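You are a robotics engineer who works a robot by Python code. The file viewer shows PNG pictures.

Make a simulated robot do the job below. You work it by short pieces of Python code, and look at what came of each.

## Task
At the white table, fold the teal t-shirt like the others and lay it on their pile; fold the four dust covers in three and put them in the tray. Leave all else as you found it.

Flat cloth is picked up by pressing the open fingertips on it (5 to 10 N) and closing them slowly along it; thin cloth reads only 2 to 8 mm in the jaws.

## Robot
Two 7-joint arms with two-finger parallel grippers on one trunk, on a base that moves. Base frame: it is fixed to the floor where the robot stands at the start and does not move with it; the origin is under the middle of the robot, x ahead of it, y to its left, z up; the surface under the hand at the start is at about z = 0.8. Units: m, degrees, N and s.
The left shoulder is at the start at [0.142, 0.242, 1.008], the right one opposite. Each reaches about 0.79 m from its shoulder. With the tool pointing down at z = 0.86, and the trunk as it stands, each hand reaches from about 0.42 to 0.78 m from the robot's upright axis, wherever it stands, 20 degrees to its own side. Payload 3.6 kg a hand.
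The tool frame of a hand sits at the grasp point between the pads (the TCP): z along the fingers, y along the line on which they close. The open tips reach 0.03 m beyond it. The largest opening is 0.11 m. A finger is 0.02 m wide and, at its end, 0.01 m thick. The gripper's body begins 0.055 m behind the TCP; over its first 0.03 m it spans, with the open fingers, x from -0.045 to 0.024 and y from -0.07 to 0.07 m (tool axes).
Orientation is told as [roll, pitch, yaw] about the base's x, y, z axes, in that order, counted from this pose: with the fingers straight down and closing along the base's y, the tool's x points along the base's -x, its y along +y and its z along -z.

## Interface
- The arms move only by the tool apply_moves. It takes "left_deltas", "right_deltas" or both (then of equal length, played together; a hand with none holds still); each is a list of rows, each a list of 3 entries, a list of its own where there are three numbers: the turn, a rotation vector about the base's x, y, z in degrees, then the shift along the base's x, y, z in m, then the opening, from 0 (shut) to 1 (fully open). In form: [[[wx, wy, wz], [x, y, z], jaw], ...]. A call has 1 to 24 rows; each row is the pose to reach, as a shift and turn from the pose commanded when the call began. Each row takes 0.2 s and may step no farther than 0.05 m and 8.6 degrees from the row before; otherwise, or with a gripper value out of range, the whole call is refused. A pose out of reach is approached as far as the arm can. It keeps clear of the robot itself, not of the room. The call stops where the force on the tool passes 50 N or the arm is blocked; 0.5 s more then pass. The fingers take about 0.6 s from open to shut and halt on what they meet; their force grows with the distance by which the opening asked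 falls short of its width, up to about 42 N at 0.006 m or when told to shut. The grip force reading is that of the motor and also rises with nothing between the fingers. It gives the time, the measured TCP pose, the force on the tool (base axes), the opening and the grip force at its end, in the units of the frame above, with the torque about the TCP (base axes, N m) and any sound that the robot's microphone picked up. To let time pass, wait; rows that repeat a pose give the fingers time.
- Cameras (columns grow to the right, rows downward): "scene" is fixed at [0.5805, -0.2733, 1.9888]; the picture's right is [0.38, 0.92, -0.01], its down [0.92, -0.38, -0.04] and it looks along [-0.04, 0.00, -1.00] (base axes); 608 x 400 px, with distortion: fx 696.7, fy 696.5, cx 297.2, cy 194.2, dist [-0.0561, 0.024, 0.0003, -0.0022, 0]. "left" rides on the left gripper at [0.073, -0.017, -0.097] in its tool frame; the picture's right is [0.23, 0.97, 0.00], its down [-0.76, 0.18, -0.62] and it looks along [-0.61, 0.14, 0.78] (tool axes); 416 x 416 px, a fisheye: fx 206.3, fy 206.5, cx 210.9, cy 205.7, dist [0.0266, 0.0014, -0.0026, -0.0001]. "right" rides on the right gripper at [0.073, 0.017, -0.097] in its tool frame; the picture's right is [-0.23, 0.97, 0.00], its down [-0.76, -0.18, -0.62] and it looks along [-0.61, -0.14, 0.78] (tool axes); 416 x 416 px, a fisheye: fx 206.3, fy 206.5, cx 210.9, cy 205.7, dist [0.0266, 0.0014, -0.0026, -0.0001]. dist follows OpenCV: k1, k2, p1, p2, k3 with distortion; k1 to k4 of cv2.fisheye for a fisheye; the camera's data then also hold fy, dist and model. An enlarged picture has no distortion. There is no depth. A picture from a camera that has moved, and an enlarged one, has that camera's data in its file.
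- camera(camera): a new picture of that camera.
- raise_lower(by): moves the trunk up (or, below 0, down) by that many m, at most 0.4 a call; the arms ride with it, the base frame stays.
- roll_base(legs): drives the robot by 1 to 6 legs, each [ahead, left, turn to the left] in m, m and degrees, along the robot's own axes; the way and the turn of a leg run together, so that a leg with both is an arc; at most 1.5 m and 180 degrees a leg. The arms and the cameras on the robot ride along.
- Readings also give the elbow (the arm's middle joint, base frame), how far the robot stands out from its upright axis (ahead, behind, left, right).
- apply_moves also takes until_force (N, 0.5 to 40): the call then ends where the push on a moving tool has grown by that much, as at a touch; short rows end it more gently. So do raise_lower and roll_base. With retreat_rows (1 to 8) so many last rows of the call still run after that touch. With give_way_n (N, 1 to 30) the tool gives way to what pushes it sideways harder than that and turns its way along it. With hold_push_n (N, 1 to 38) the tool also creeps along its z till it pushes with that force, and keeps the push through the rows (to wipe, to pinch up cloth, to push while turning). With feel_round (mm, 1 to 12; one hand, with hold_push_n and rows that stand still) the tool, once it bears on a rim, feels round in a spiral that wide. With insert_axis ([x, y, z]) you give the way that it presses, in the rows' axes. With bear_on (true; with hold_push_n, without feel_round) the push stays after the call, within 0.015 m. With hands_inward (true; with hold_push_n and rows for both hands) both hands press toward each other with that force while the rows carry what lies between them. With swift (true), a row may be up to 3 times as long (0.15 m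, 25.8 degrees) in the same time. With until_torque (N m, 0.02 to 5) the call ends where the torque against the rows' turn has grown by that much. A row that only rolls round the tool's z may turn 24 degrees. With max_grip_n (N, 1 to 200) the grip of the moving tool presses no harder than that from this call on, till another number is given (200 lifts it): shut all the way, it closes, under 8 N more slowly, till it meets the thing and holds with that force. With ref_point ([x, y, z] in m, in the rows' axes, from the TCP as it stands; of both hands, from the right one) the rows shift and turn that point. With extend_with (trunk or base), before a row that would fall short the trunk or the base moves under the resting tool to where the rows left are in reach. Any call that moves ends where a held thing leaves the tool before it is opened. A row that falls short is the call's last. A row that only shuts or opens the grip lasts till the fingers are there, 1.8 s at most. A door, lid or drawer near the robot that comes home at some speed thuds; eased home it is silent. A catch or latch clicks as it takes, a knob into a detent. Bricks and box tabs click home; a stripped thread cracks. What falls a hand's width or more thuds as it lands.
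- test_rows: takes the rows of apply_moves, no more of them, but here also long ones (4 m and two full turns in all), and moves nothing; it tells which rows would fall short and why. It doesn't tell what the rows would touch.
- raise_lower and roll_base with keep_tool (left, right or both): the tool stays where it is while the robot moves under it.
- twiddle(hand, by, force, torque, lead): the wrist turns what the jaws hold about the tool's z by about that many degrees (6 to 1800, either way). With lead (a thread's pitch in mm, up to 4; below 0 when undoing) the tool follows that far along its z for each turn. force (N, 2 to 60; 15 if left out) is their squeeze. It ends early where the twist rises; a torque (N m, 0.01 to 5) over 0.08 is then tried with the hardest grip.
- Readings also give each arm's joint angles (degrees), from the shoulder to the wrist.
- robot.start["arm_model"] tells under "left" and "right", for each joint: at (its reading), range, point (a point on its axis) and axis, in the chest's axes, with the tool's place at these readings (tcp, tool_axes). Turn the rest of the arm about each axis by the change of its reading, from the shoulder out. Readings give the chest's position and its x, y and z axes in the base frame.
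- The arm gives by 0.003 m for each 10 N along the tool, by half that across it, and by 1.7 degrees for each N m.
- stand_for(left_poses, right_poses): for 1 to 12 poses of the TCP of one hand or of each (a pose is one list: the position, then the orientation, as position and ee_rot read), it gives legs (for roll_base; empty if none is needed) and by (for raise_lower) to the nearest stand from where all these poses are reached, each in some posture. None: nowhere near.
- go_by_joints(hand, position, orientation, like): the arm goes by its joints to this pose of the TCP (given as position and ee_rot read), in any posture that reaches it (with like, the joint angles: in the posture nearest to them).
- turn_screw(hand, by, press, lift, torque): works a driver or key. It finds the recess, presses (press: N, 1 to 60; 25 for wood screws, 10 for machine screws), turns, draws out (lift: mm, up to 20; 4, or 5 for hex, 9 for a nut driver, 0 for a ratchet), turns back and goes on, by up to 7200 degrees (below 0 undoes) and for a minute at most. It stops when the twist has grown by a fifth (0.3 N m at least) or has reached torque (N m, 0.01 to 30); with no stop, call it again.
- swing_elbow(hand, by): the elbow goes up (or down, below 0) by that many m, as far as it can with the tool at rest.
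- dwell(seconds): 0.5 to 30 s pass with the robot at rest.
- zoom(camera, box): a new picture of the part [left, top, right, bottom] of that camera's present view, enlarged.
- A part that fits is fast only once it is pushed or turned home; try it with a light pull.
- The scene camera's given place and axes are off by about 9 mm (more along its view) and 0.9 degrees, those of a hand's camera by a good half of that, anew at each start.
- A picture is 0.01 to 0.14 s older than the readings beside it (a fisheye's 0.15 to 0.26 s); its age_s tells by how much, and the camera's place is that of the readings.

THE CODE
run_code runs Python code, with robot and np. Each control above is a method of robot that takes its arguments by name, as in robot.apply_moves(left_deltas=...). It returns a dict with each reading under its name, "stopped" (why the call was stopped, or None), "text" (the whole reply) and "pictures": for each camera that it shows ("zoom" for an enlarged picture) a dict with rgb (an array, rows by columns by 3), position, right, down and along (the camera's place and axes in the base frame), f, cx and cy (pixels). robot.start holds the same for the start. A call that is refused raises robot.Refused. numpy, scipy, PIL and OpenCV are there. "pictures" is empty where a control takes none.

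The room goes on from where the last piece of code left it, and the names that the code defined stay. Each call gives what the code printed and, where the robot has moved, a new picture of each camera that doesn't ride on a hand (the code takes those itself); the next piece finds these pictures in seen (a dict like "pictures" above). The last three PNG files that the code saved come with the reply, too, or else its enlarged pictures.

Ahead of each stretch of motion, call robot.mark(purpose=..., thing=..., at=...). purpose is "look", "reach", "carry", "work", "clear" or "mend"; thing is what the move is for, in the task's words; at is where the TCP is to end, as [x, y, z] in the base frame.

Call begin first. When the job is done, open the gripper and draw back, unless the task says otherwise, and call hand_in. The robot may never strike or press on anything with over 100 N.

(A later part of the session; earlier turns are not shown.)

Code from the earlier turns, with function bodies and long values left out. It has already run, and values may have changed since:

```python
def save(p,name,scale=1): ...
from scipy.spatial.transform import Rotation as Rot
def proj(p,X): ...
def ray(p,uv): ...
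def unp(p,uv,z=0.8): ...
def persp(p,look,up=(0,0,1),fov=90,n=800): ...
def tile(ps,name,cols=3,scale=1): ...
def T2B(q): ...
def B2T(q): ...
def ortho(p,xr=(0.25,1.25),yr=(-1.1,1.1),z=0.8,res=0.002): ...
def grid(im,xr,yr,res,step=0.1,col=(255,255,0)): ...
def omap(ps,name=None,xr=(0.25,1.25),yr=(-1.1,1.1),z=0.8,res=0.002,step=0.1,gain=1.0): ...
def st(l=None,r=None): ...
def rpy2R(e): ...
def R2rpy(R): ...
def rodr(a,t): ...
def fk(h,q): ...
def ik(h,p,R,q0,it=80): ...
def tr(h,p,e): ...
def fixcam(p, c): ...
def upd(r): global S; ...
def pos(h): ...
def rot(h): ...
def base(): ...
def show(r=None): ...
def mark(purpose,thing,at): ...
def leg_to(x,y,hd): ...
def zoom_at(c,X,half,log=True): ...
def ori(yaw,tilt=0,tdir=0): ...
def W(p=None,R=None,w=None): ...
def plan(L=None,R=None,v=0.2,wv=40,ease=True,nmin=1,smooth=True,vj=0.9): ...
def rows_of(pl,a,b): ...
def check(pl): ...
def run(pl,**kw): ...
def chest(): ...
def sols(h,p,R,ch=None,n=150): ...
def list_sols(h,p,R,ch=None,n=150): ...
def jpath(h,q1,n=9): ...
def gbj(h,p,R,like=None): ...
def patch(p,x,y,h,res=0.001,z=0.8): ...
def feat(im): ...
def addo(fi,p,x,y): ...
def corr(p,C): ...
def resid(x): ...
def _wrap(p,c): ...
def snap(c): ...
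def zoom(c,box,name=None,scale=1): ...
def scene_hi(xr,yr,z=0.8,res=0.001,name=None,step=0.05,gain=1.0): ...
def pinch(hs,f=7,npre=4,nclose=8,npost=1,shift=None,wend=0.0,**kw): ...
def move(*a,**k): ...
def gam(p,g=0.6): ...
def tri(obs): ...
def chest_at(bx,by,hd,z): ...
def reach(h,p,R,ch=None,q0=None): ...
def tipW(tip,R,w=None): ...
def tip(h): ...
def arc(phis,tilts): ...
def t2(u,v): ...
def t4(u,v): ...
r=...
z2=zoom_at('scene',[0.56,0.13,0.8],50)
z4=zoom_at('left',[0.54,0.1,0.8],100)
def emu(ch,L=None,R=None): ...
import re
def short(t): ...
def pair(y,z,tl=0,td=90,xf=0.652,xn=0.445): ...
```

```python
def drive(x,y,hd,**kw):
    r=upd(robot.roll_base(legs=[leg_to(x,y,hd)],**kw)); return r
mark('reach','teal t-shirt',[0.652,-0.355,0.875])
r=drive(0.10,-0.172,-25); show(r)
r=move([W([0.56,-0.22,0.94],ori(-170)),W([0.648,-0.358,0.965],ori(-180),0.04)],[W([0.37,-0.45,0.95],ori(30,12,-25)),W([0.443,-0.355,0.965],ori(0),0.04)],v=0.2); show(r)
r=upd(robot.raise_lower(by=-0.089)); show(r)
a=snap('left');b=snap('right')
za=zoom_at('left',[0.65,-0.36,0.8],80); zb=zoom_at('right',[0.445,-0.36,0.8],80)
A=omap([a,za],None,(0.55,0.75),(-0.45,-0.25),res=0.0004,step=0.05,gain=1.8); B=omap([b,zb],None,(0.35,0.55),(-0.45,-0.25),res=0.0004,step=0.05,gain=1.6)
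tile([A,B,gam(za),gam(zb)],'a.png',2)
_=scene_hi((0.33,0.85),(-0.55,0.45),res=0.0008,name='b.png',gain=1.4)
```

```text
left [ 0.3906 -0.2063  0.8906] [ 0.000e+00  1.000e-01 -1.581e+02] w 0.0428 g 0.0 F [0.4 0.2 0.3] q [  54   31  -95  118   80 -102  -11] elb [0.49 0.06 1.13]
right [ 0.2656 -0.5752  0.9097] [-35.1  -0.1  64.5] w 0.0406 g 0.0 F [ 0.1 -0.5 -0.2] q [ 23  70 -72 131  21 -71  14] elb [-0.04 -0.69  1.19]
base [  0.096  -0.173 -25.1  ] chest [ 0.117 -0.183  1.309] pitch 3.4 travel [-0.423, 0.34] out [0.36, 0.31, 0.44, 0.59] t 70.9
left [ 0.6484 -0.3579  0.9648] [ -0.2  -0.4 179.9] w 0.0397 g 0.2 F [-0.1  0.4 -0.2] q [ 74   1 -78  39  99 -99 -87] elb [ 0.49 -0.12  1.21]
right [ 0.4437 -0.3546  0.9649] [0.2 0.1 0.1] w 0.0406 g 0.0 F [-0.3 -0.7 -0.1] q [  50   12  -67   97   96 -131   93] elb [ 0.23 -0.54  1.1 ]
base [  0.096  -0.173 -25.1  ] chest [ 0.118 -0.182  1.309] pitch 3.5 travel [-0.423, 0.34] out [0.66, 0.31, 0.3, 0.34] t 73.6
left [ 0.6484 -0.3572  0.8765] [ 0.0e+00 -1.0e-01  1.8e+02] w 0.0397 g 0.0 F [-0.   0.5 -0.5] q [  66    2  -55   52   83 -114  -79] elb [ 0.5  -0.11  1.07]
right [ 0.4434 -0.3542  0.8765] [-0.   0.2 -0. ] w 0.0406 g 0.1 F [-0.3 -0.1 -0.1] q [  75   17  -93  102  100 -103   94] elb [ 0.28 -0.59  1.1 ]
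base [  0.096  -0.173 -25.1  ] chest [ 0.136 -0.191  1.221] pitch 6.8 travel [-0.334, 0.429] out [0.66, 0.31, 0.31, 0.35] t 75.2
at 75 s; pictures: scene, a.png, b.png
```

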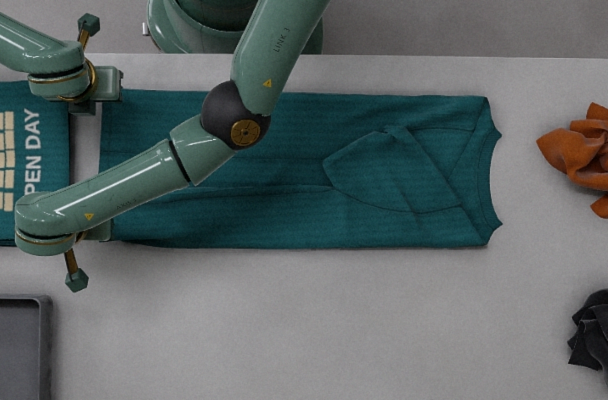

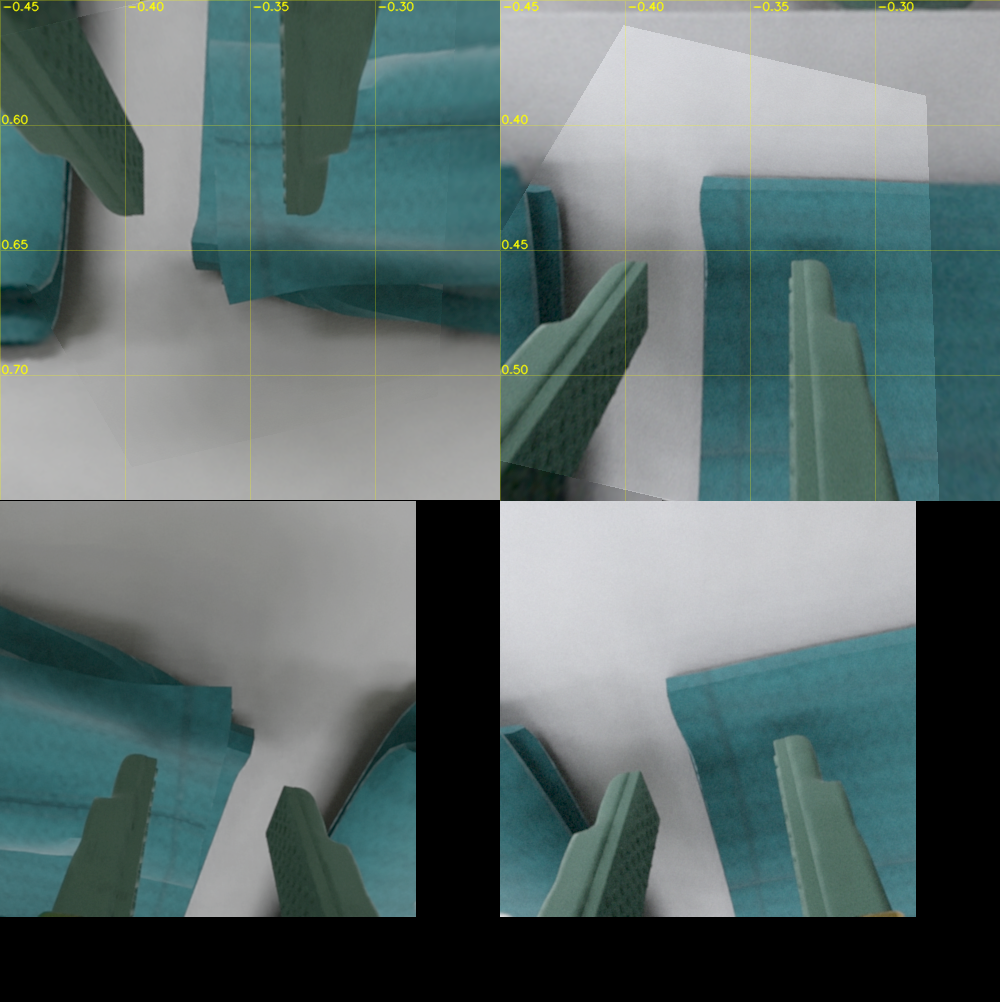

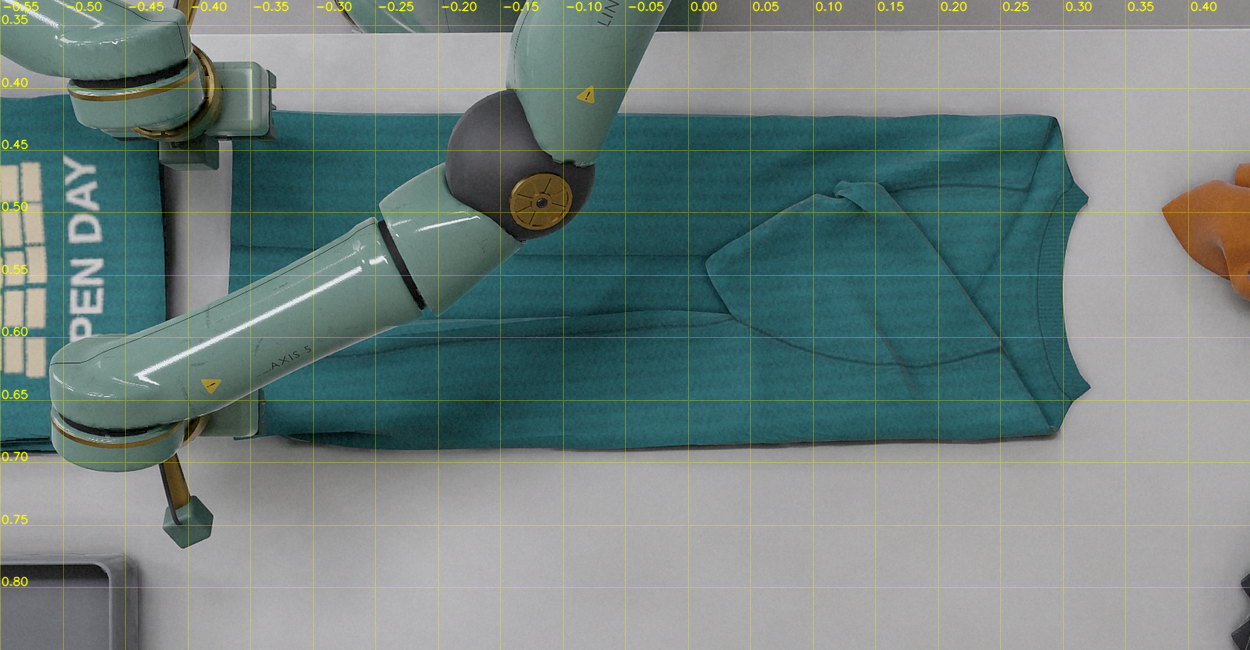

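```python
mark('reach','teal t-shirt',[0.642,-0.358,0.833])
r=move([tipW([0.642,-0.358,0.808],ori(180,4,90))],[tipW([0.444,-0.357,0.808],ori(0,4,90))],v=0.1)
mark('work','teal t-shirt',[0.642,-0.29,1.03])
r=pinch(['left','right'],f=8,npre=2,nclose=9,npost=2,shift={'left':[0,0.016,0],'right':[0,0.016,0]}); show(r)
a=zoom('left',[130,100,290,260]);b=zoom('right',[130,100,290,260])
r=move([tipW([0.642,-0.335,0.85],ori(180,2,90)),tipW([0.642,-0.255,1.01],ori(180))],[tipW([0.444,-0.335,0.85],ori(0,2,90)),tipW([0.444,-0.255,1.01],ori(0))],v=0.15); show(r)
tile([gam(a),gam(b),gam(snap('left')),gam(snap('right'))],'a.png',2,1.4)
```

```text
left [ 0.6413 -0.3448  0.8343] [ -3.7   0.3 179.9] w 0.0037 g 41.7 F [-0.6  0.6  9. ] q [  63    1  -58   48   79 -110  -82] elb [ 0.49 -0.11  1.06]
right [ 0.4446 -0.3424  0.8327] [ 4.  -0.4  0.1] w 0.0065 g 24.5 F [ 0.5 -1.5  8.6] q [ 68  16 -92  97  92 -96  87] elb [ 0.27 -0.58  1.07]
base [  0.096  -0.173 -25.   ] chest [ 0.136 -0.191  1.221] pitch 6.8 travel [-0.334, 0.429] out [0.65, 0.31, 0.31, 0.35] t 79.8
left [ 0.642  -0.2541  1.0356] [ -0.4  -0.3 180. ] w 0.0034 g 42.1 F [ 0.1  0.4 -0.4] q [  79   27  -62   87  127 -140  -48] elb [0.56 0.01 1.14]
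right [ 0.4441 -0.2554  1.0371] [ 0.2  0.2 -0. ] w 0.0065 g 24.2 F [ 0.7 -0.1 -1. ] q [  98    1  -89  102  127 -110  112] elb [ 0.35 -0.53  1.22]
base [  0.096  -0.173 -25.1  ] chest [ 0.137 -0.191  1.22 ] pitch 6.8 travel [-0.334, 0.429] out [0.61, 0.31, 0.44, 0.3] t 82.1
at 83 s; pictures: scene, a.png
```

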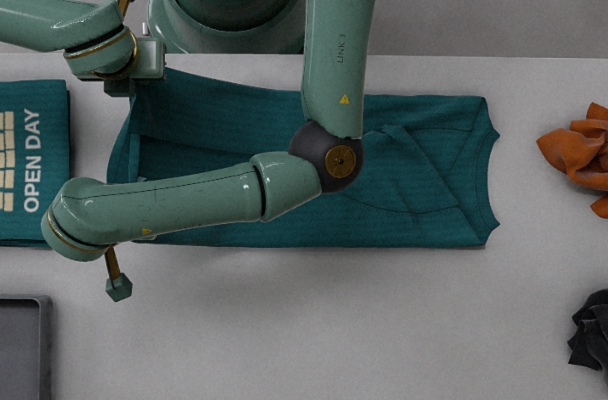

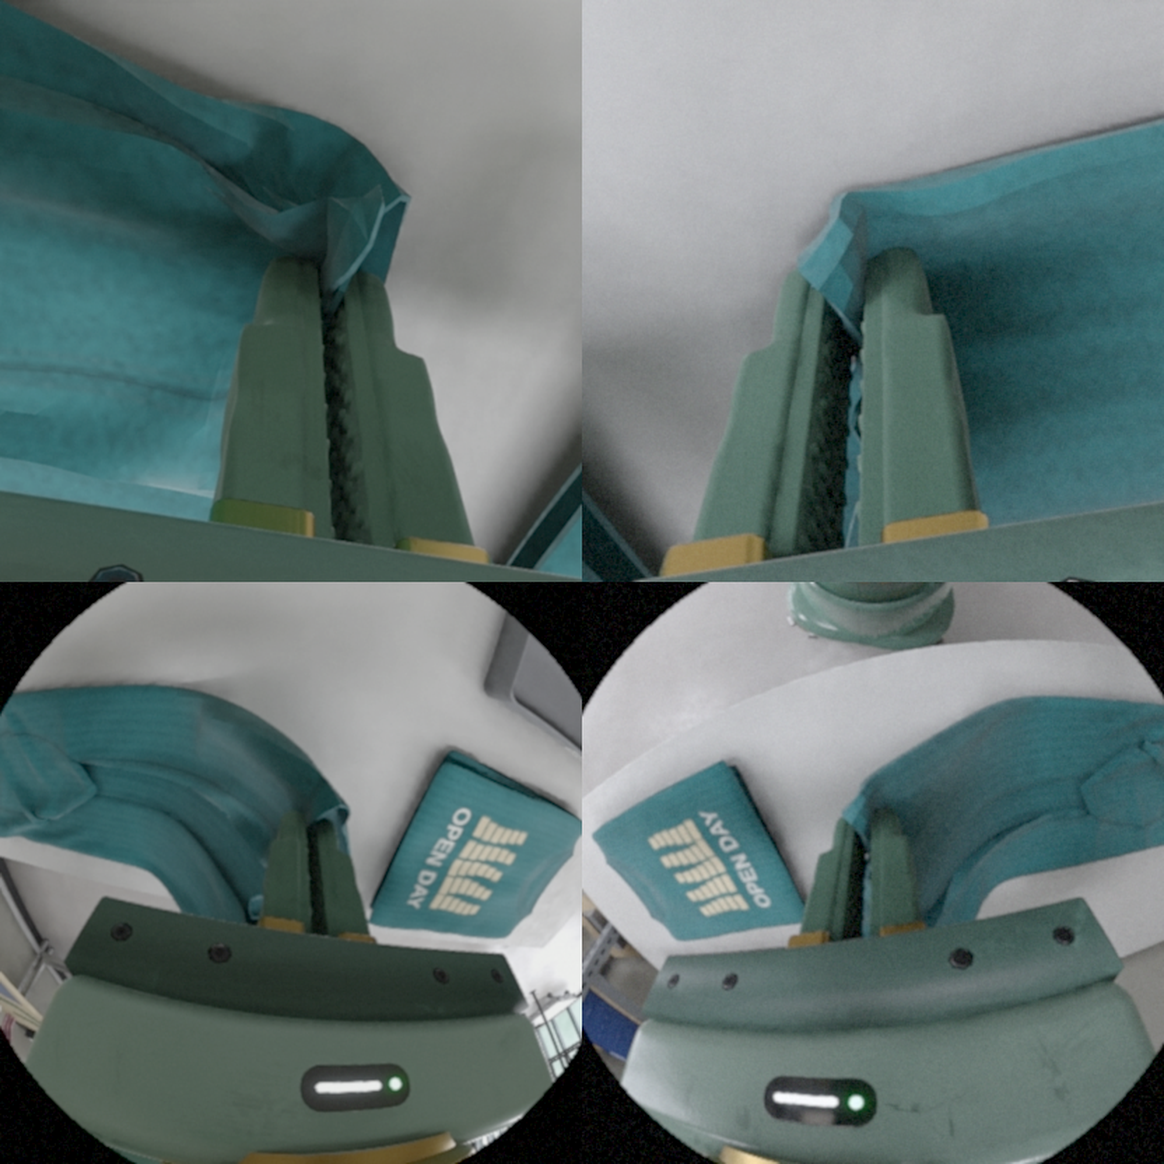

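```python
mark('work','teal t-shirt',[0.65,0.257,0.86])
r=drive(0.099,0.252,-25); show(r)
Lw=[tipW([0.646,0.215,0.94],ori(180,4,-90)),tipW([0.647,0.25,0.865],ori(180,8,-90)),tipW([0.647,0.257,0.826],ori(180,10,-90))]
Rw=[tipW([0.448,0.215,0.94],ori(0,4,-90)),tipW([0.449,0.25,0.865],ori(0,8,-90)),tipW([0.449,0.257,0.826],ori(0,10,-90))]
r=move(Lw,Rw,v=0.12); show(r)
_=scene_hi((0.33,0.85),(-0.3,0.5),res=0.0008,name='b.png',gain=1.4)
a=snap('left');b=snap('right')
za=zoom('left',[110,80,310,280]); zb=zoom('right',[110,80,310,280])
tile([gam(a),gam(b),gam(za),gam(zb)],'a.png',2,1.4)
```

```text
left [0.6514 0.1688 1.0358] [ -0.5  -0.3 179.8] w 0.0034 g 42.2 F [-0.1 -0.1 -0.3] q [  79   27  -62   87  127 -140  -48] elb [0.57 0.43 1.14]
right [0.4531 0.1686 1.0365] [ 0.   0.2 -0.2] w 0.0065 g 24.6 F [ 0.5 -0.6 -0.4] q [  98    1  -89  102  127 -110  112] elb [ 0.35 -0.1   1.22]
base [  0.107   0.25  -25.1  ] chest [0.147 0.234 1.22 ] pitch 6.9 travel [-0.334, 0.429] out [0.62, 0.32, 0.44, 0.3] t 86.1
left [0.6468 0.2627 0.8553] [  9.7   0.  179.9] w 0.0034 g 42.4 F [0.1 0.4 0.4] q [  41   38  -41   96   90 -110  -83] elb [0.49 0.54 1.02]
right [0.4488 0.2624 0.8561] [-9.9  0.1 -0. ] w 0.0062 g 23.3 F [ 0.4 -0.6  0.1] q [  78  -23 -108   74  106 -104  110] elb [0.36 0.03 1.12]
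base [  0.107   0.25  -25.1  ] chest [0.146 0.234 1.22 ] pitch 6.9 travel [-0.334, 0.429] out [0.56, 0.32, 0.5, 0.31] t 88.9
at 90 s; pictures: scene, b.png, a.png
```

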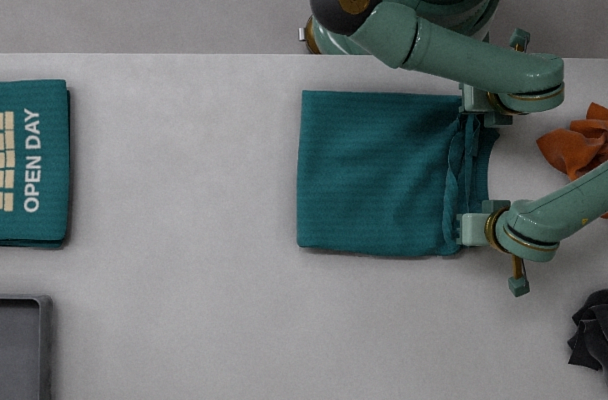

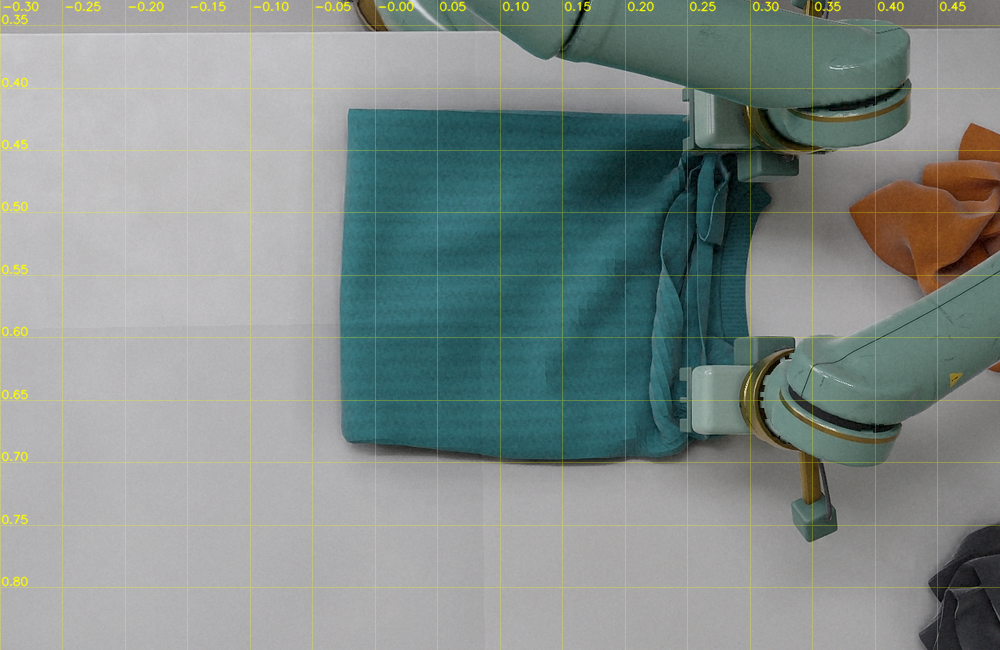

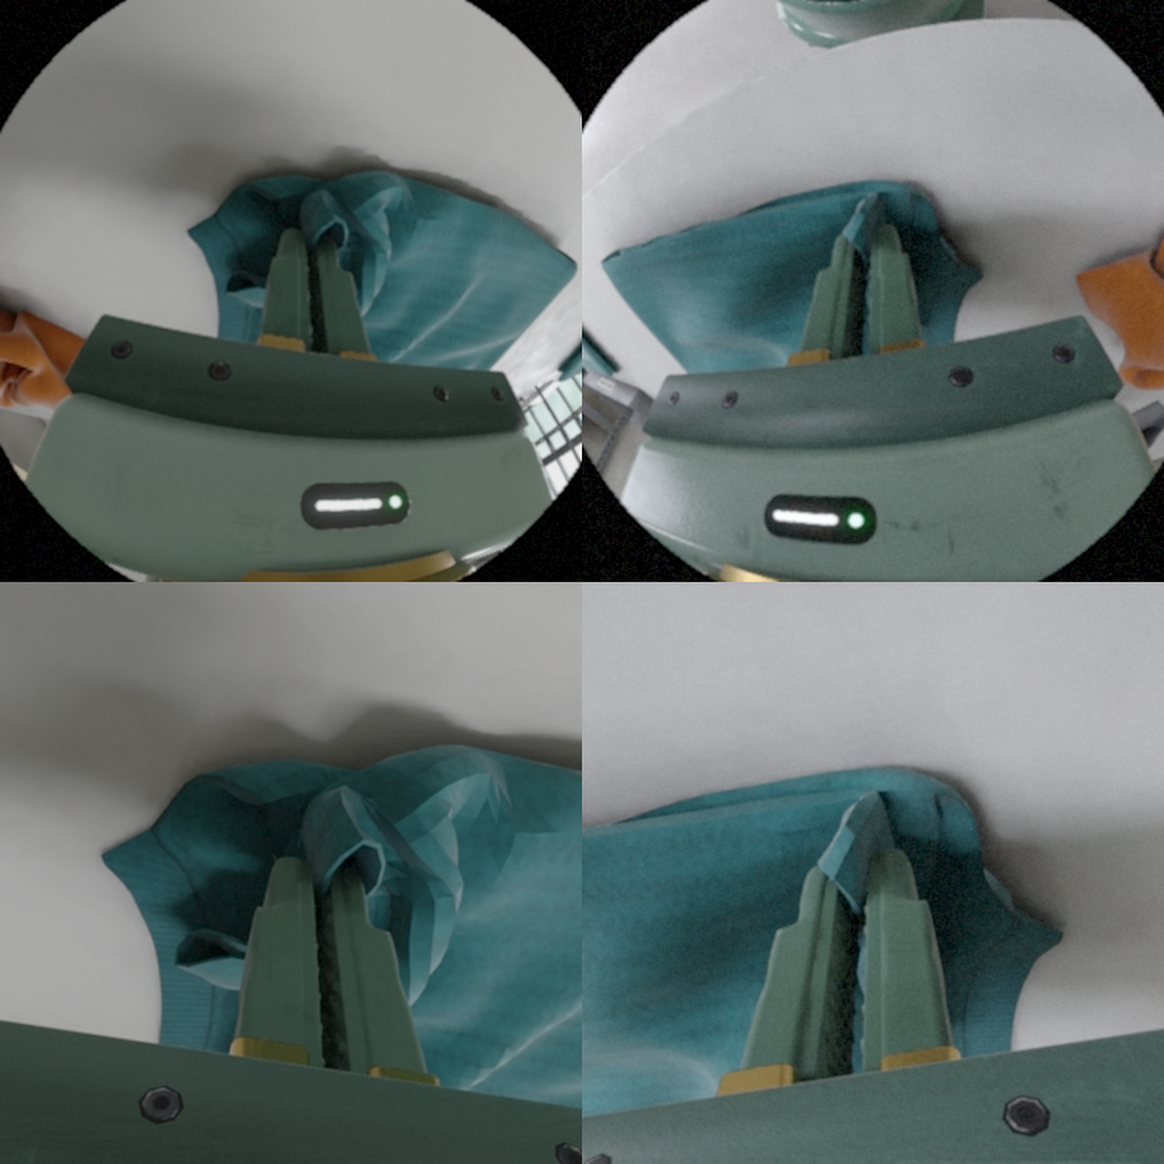

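```python
mark('clear','teal t-shirt',[0.647,0.29,0.90])
Lw=[W(None,None,0.022),tipW([0.647,0.297,0.823],ori(180,0,-90)),tipW([0.647,0.29,0.87],ori(180,0,-90),0.045)]
Rw=[W(None,None,0.022),tipW([0.449,0.294,0.823],ori(0,0,-90)),tipW([0.449,0.28,0.87],ori(0,0,-90),0.045)]
r=move(Lw,Rw,v=0.1,vj=0.4); show(r)
_=scene_hi((0.37,0.75),(-0.1,0.4),res=0.0005,name='b.png',gain=1.4)
za=zoom('left',[110,80,310,280]); zb=zoom('right',[110,80,310,280])
tile([gam(za),gam(zb)],'a.png',2,1.5)
```

```text
left [0.6474 0.2903 0.9002] [   0.4    0.  -180. ] w 0.0453 g 0.1 F [ 0.1  0.3 -0.2] q [  49   42  -46  100  102 -126  -69] elb [0.51 0.54 1.05]
right [0.4495 0.2796 0.8993] [ 0.  -0.1 -0. ] w 0.045 g 0.1 F [ 0.7 -0.1 -0.3] q [  80  -19 -100   82  105 -101  109] elb [0.36 0.01 1.13]
base [  0.107   0.25  -25.1  ] chest [0.147 0.234 1.221] pitch 6.8 travel [-0.334, 0.429] out [0.56, 0.32, 0.51, 0.31] t 96.8
at 97 s; pictures: scene, b.png, a.png
```

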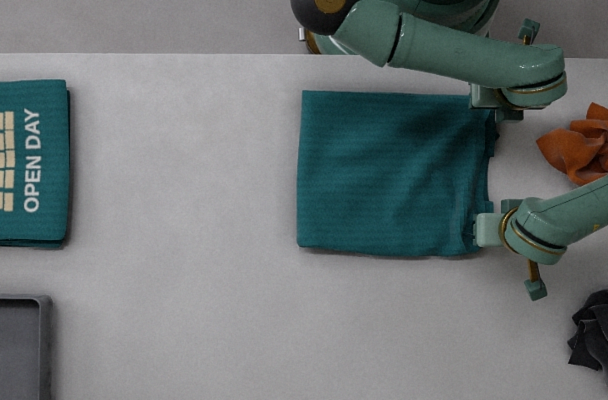

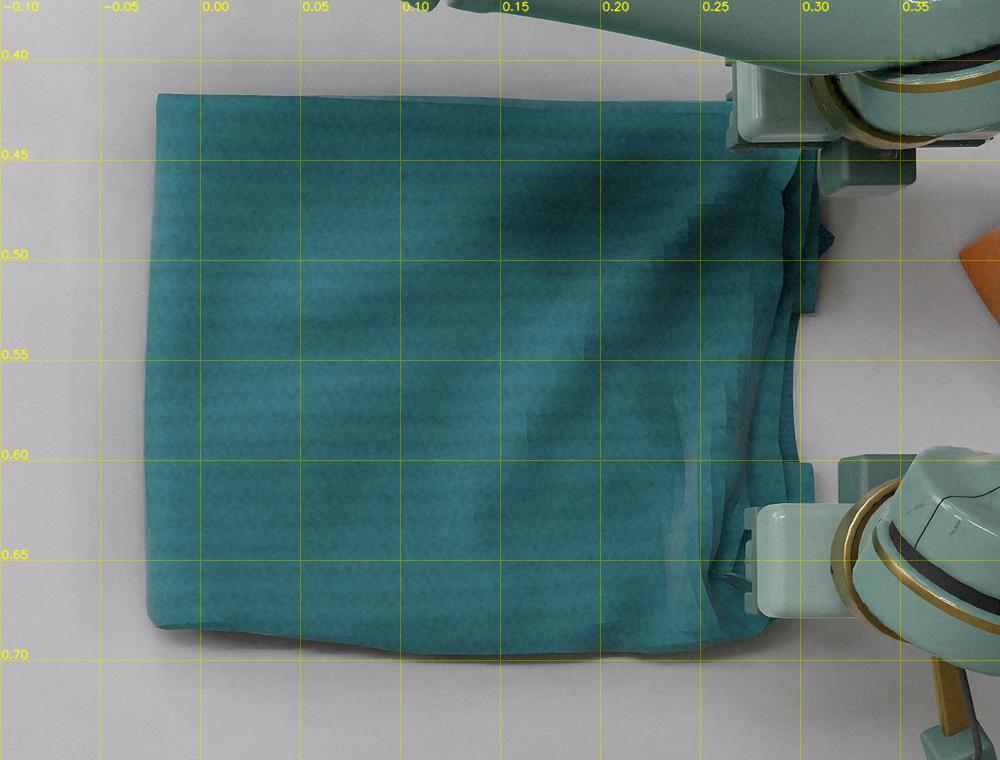

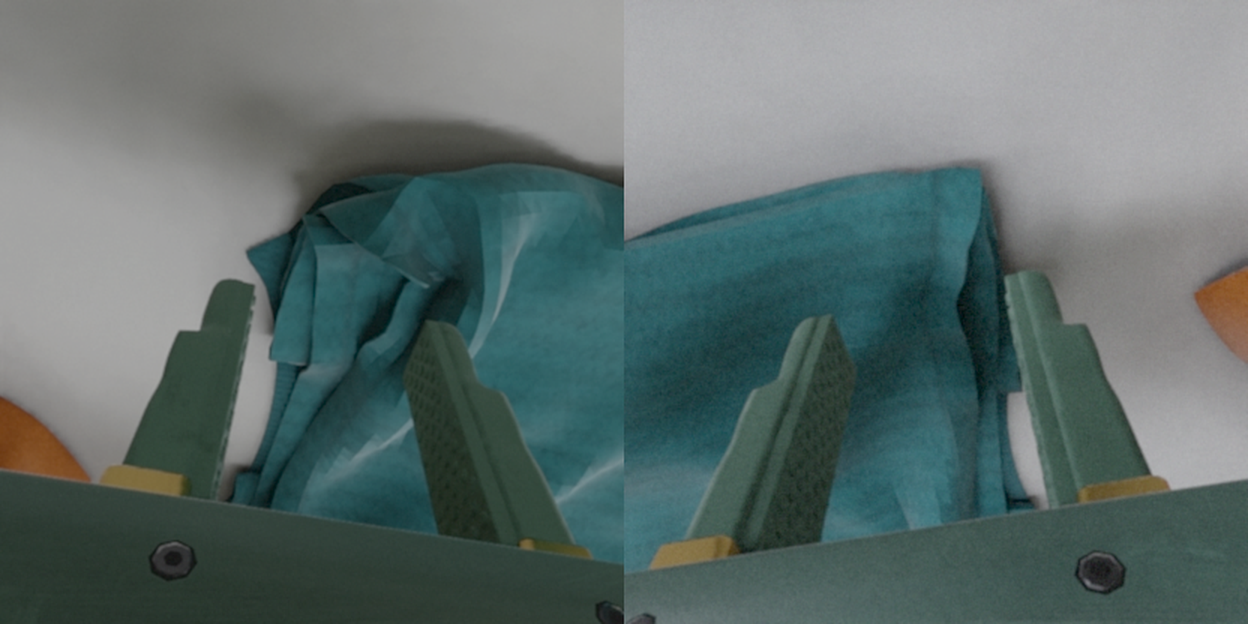

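```python
a=snap('left');b=snap('right')
za=zoom_at('left',[0.65,0.28,0.81],70); zb=zoom_at('right',[0.445,0.29,0.81],70)
A=omap([a,za],None,(0.55,0.75),(0.17,0.37),z=0.81,res=0.00035,step=0.025,gain=1.9); B=omap([b,zb],None,(0.35,0.55),(0.17,0.37),z=0.81,res=0.00035,step=0.025,gain=1.7)
tile([A,B,gam(za),gam(zb)],'a.png',2)
```

```text
at 97 s; pictures: a.png
```

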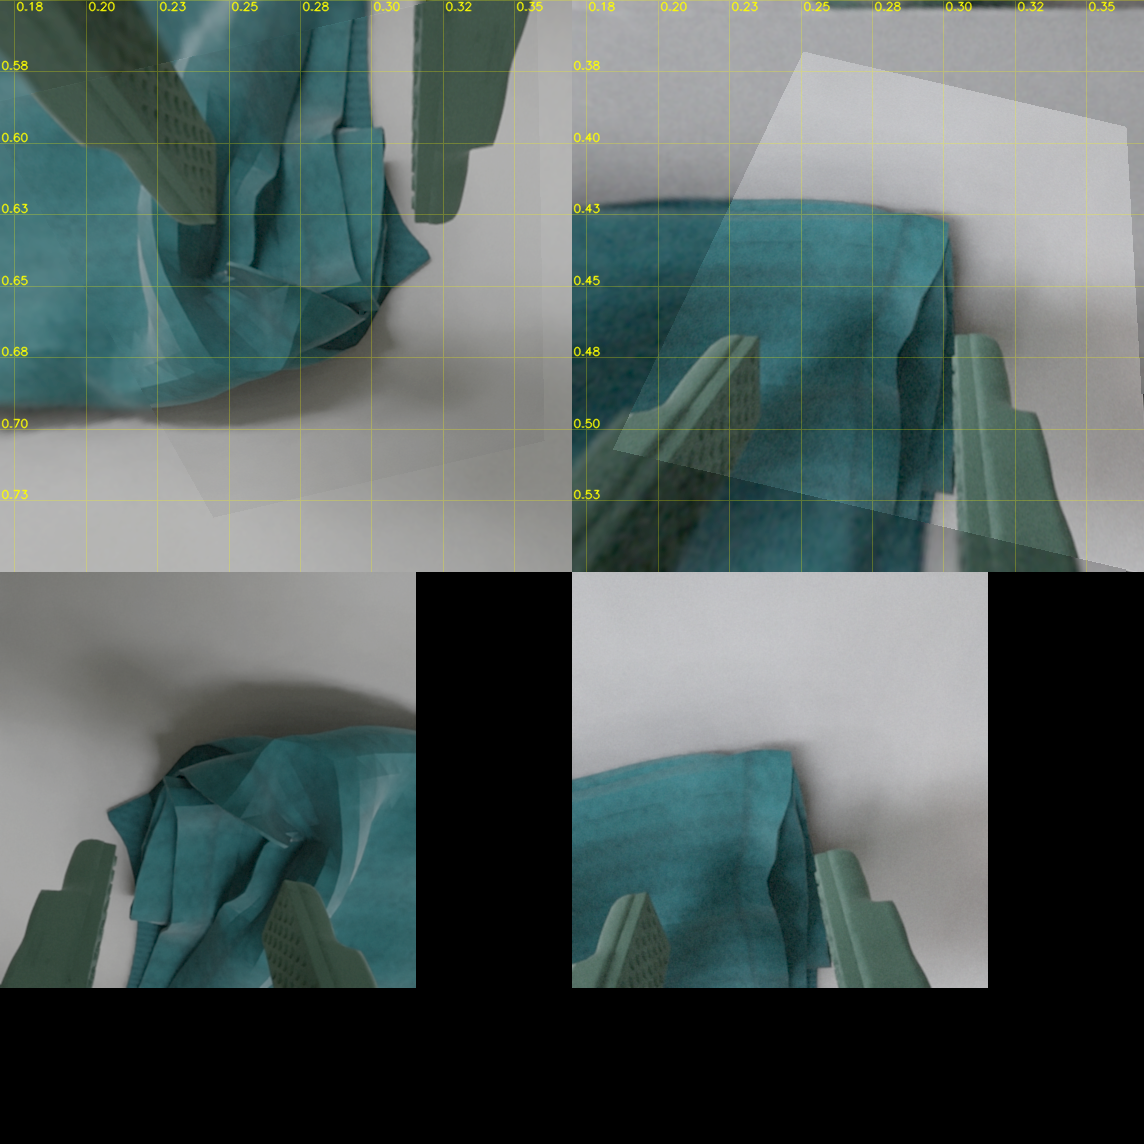

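```python
mark('reach','teal t-shirt',[0.657,0.29,0.87])
r=drive(0.103,0.305,-25)
mark('work','teal t-shirt',[0.655,0.325,0.855])
Lw=[tipW([0.652,0.225,0.862],ori(180),0.04),tipW([0.652,0.222,0.825],ori(180)),tipW([0.652,0.27,0.822],ori(180)),tipW([0.652,0.322,0.820],ori(180)),tipW([0.655,0.30,0.86],ori(180,10,-90),0.058)]
Rw=[tipW([0.449,0.285,0.86],ori(0,13,-90),0.058)]
r=move(Lw,Rw,v=0.12); show(r)
a=snap('left');b=snap('right')
za=zoom_at('left',[0.65,0.28,0.81],70); zb=zoom_at('right',[0.445,0.29,0.81],70)
A=omap([a,za],None,(0.55,0.75),(0.17,0.37),z=0.81,res=0.00035,step=0.025,gain=1.9); B=omap([b,zb],None,(0.35,0.55),(0.17,0.37),z=0.81,res=0.00035,step=0.025,gain=1.7)
tile([A,B,gam(za),gam(zb)],'a.png',2)
```

```text
left [0.6556 0.3044 0.8893] [   9.9    0.  -179.9] w 0.0583 g 0.1 F [0.3 0.  0.1] q [  47   37  -43   95   95 -114  -79] elb [0.5  0.58 1.03]
right [0.4492 0.2908 0.8895] [-12.9   0.    0.2] w 0.0583 g 0.0 F [ 0.2 -0.2  0.2] q [  84  -20 -106   81  112 -108  113] elb [0.36 0.07 1.15]
base [  0.103   0.311 -25.2  ] chest [0.144 0.29  1.221] pitch 6.8 travel [-0.334, 0.429] out [0.58, 0.32, 0.49, 0.31] t 101.9
at 102 s; pictures: scene, a.png
```

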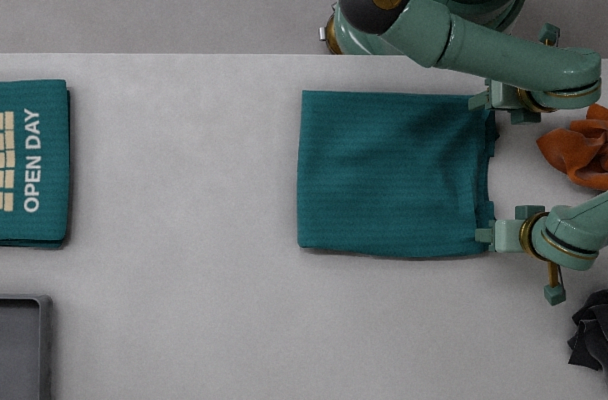

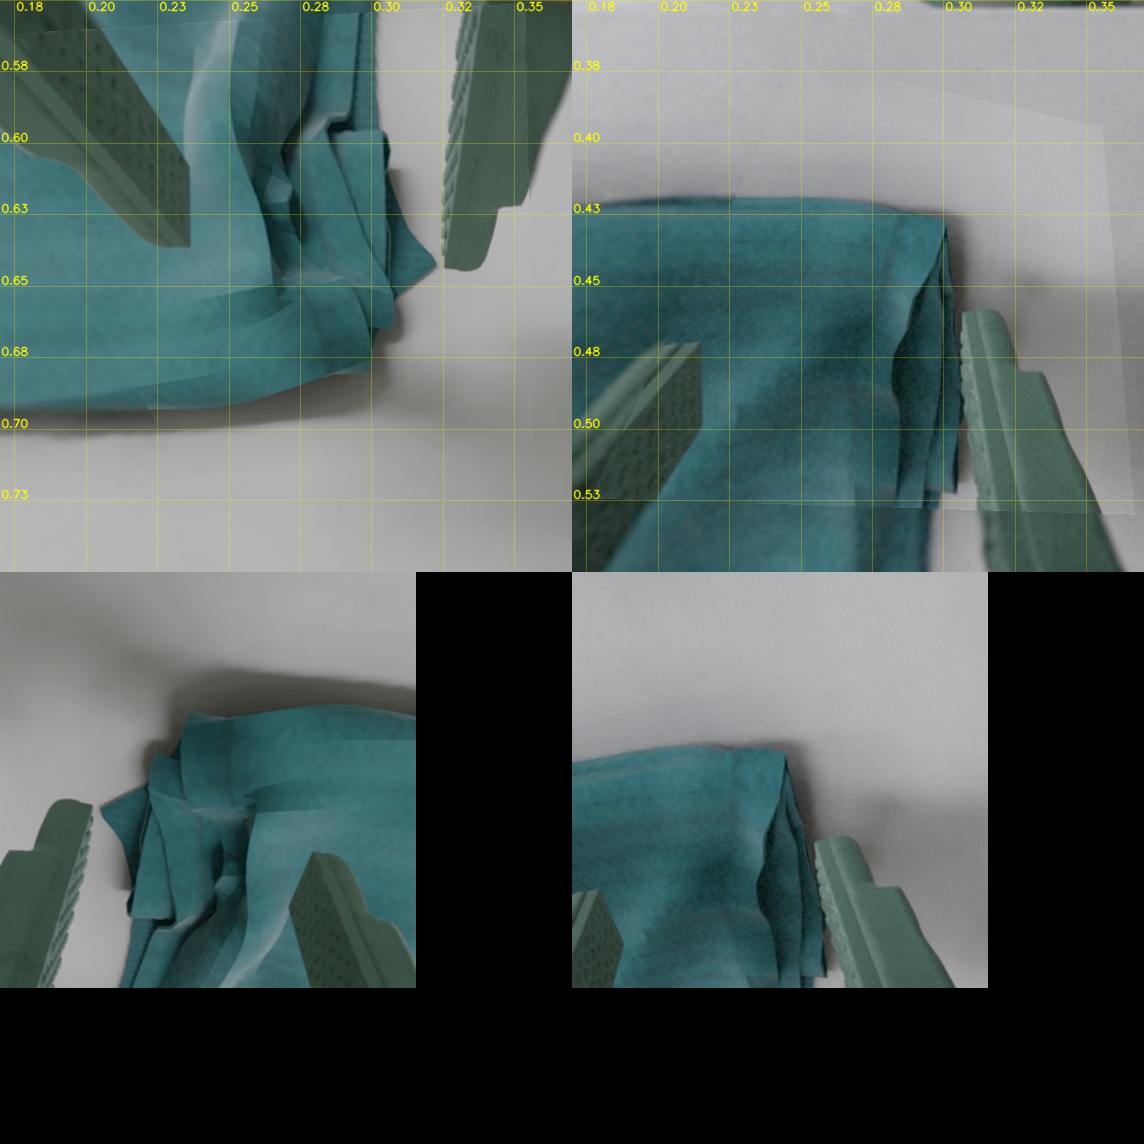

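```python
mark('reach','teal t-shirt',[0.659,0.297,0.84])
r=move([tipW([0.659,0.290,0.812],ori(180,13,-90))],[tipW([0.449,0.283,0.812],ori(0,13,-90))],v=0.1)
mark('work','teal t-shirt',[0.659,0.283,0.835])
r=pinch(['left','right'],f=8,npre=2,nclose=12,npost=3,shift={'left':[0,-0.014,-0.0055],'right':[0,-0.014,-0.0055]}); show(r)
a=zoom('left',[130,100,290,260]);b=zoom('right',[130,100,290,260])
mark('carry','teal t-shirt',[0.659,0.255,0.94])
r=move([tipW([0.659,0.258,0.91],ori(180,4,-90))],[tipW([0.449,0.251,0.91],ori(0,4,-90))],v=0.12); show(r)
tile([gam(a),gam(b),gam(zoom('left',[80,60,340,320])),gam(zoom('right',[80,60,340,320]))],'a.png',2,1.4)
```

```text
left [0.6586 0.2833 0.8349] [ 1.35e+01  1.00e-01 -1.80e+02] w 0.0068 g 17.1 F [-0.2  2.2  8. ] q [  42   31  -41   87   84 -103  -90] elb [0.49 0.56 1.01]
right [0.4497 0.2756 0.8372] [-13.1  -0.1  -0.3] w 0.0068 g 23.1 F [ 0.6 -0.8  9.3] q [  77  -18 -110   77  104 -103  109] elb [0.35 0.06 1.11]
base [  0.103   0.311 -25.2  ] chest [0.142 0.291 1.221] pitch 6.8 travel [-0.334, 0.429] out [0.59, 0.32, 0.47, 0.31] t 106.8
left [0.6595 0.2598 0.9367] [  3.6   0.  179.9] w 0.0065 g 15.6 F [-0.1  0.1 -0.2] q [  60   30  -51   90  104 -128  -65] elb [0.53 0.53 1.06]
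right [0.4484 0.2531 0.9362] [-3.9  0.1  0.2] w 0.0068 g 21.7 F [ 0.4 -0.4 -0.8] q [  89   -7 -100   95  113 -103  110] elb [ 0.36 -0.01  1.17]
base [  0.103   0.311 -25.2  ] chest [0.144 0.291 1.221] pitch 6.8 travel [-0.334, 0.429] out [0.61, 0.32, 0.46, 0.3] t 108.6
at 109 s; pictures: scene, a.png
```

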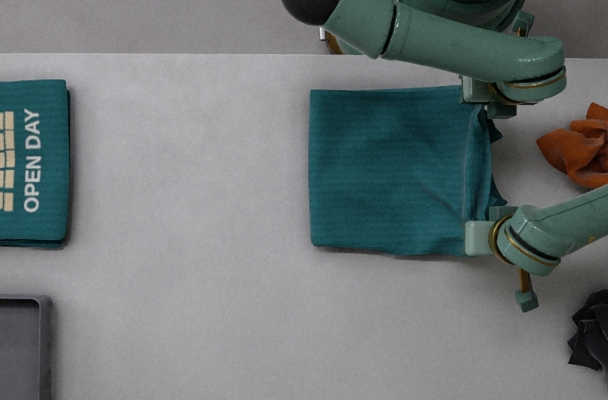

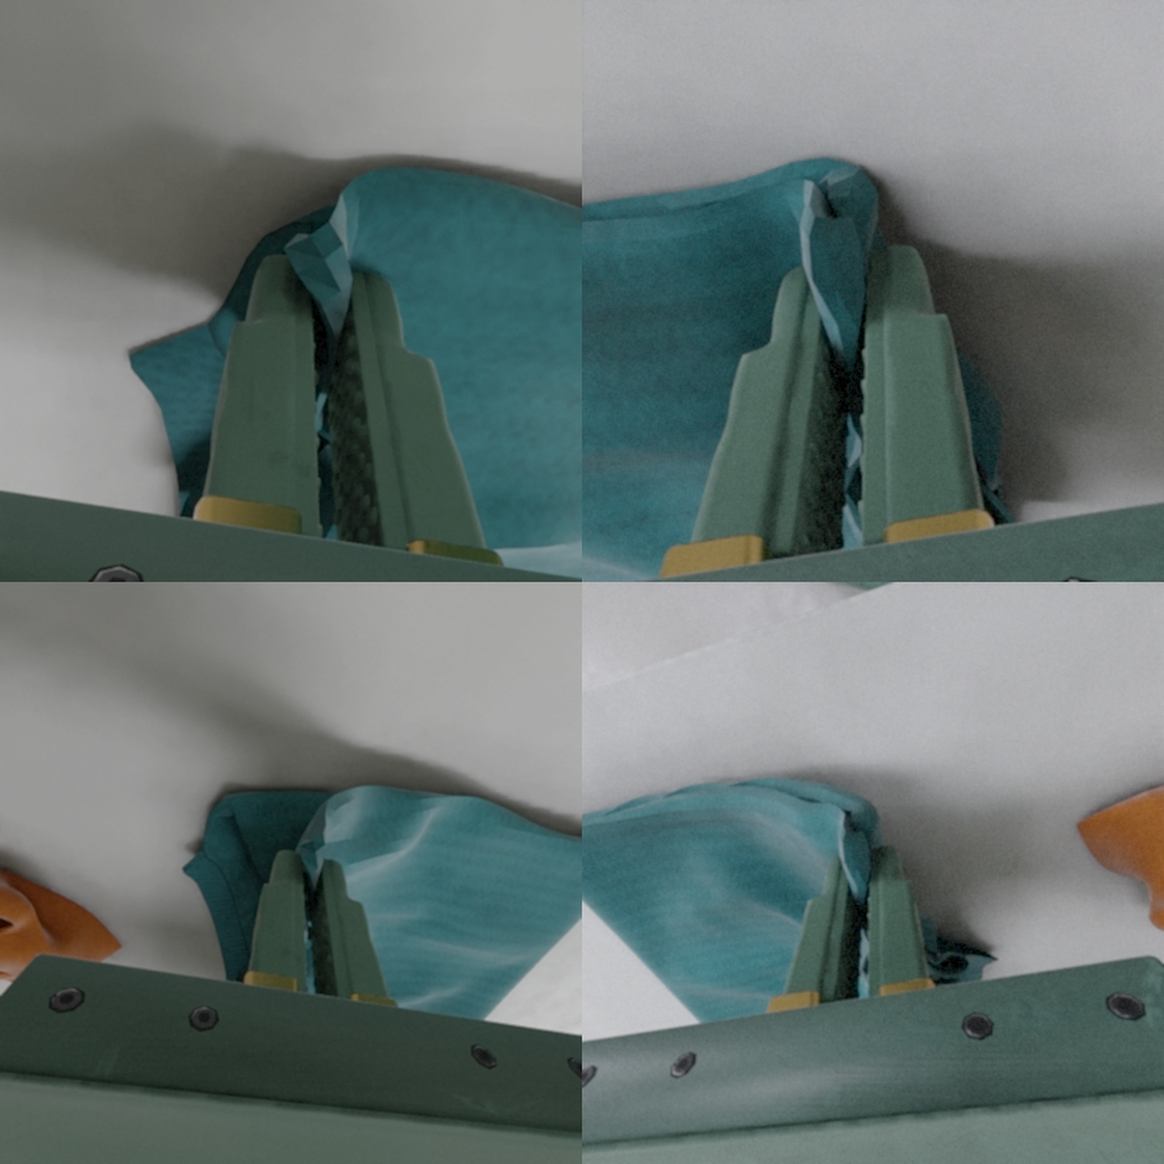

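```python
_=scene_hi((0.37,0.75),(-0.1,0.4),res=0.0005,name='b.png',gain=1.4)
tile([gam(zoom('left',[130,120,270,260]),0.5),gam(zoom('right',[160,120,300,260]),0.5)],'a.png',2,1.6)
```

```text
at 109 s; pictures: b.png, a.png
```

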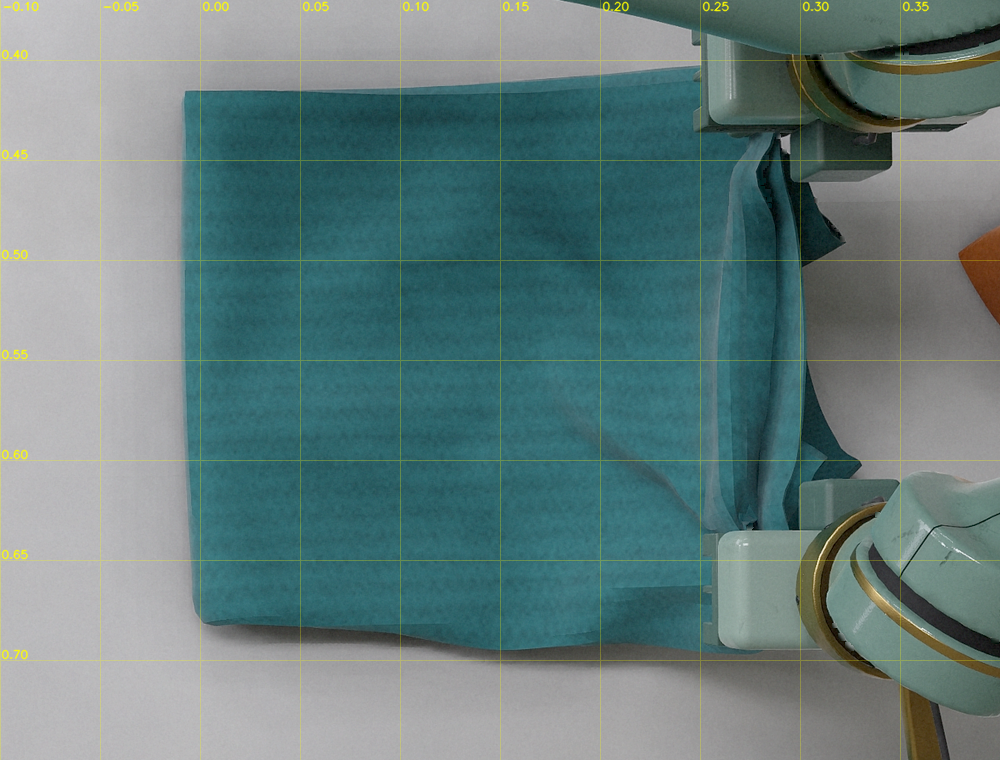

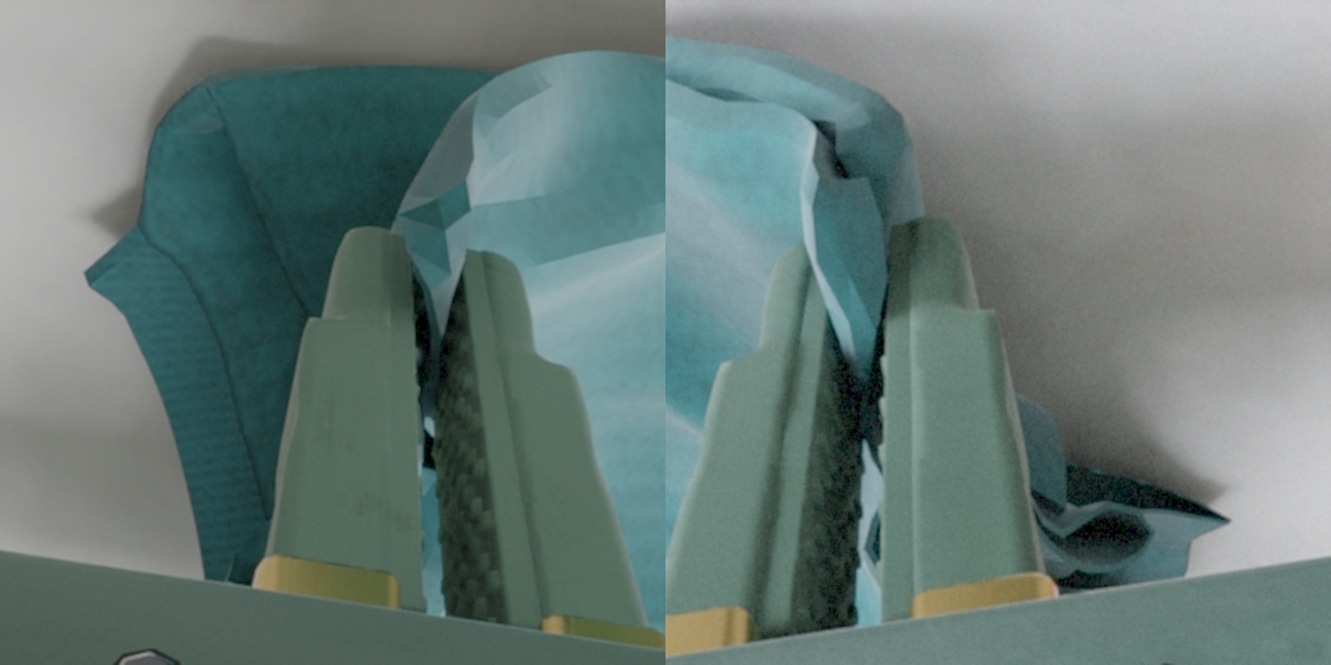

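```python
mark('mend','teal t-shirt',[0.66,0.315,0.89])
r=move([tipW([0.659,0.272,0.86],ori(180,10,-90)),tipW([0.659,0.277,0.824],ori(180,15,-90))],[tipW([0.451,0.268,0.855],ori(0,10,-90)),tipW([0.451,0.272,0.816],ori(0,13,-90))],v=0.1)
r=move([W(None,None,0.024),tipW([0.659,0.32,0.824],ori(180,10,-90)),tipW([0.659,0.305,0.865],ori(180,13,-90),0.085)],None,v=0.1,vj=0.5); show(r)
_=scene_hi((0.37,0.75),(-0.1,0.4),res=0.0005,name='b.png',gain=1.4)
a=snap('left'); za=zoom_at('left',[0.64,0.28,0.81],80)
A=omap([a,za],None,(0.55,0.75),(0.17,0.37),z=0.805,res=0.00035,step=0.025,gain=1.9)
tile([A,gam(za),gam(zoom('right',[160,120,300,260]),0.5)],'a.png',3)
```

```text
left [0.6581 0.3114 0.8942] [1.29e+01 1.00e-01 1.80e+02] w 0.0853 g 0.0 F [-0.   0.1 -0.1] q [  45   39  -40   97   95 -112  -82] elb [0.5  0.59 1.03]
right [0.4509 0.2793 0.8453] [-12.9   0.    0. ] w 0.0068 g 21.6 F [0.2 0.3 1.5] q [  79  -19 -110   77  105 -104  109] elb [0.36 0.06 1.12]
base [  0.103   0.311 -25.2  ] chest [0.144 0.291 1.221] pitch 6.8 travel [-0.334, 0.429] out [0.58, 0.32, 0.5, 0.31] t 114.2
at 114 s; pictures: scene, b.png, a.png
```

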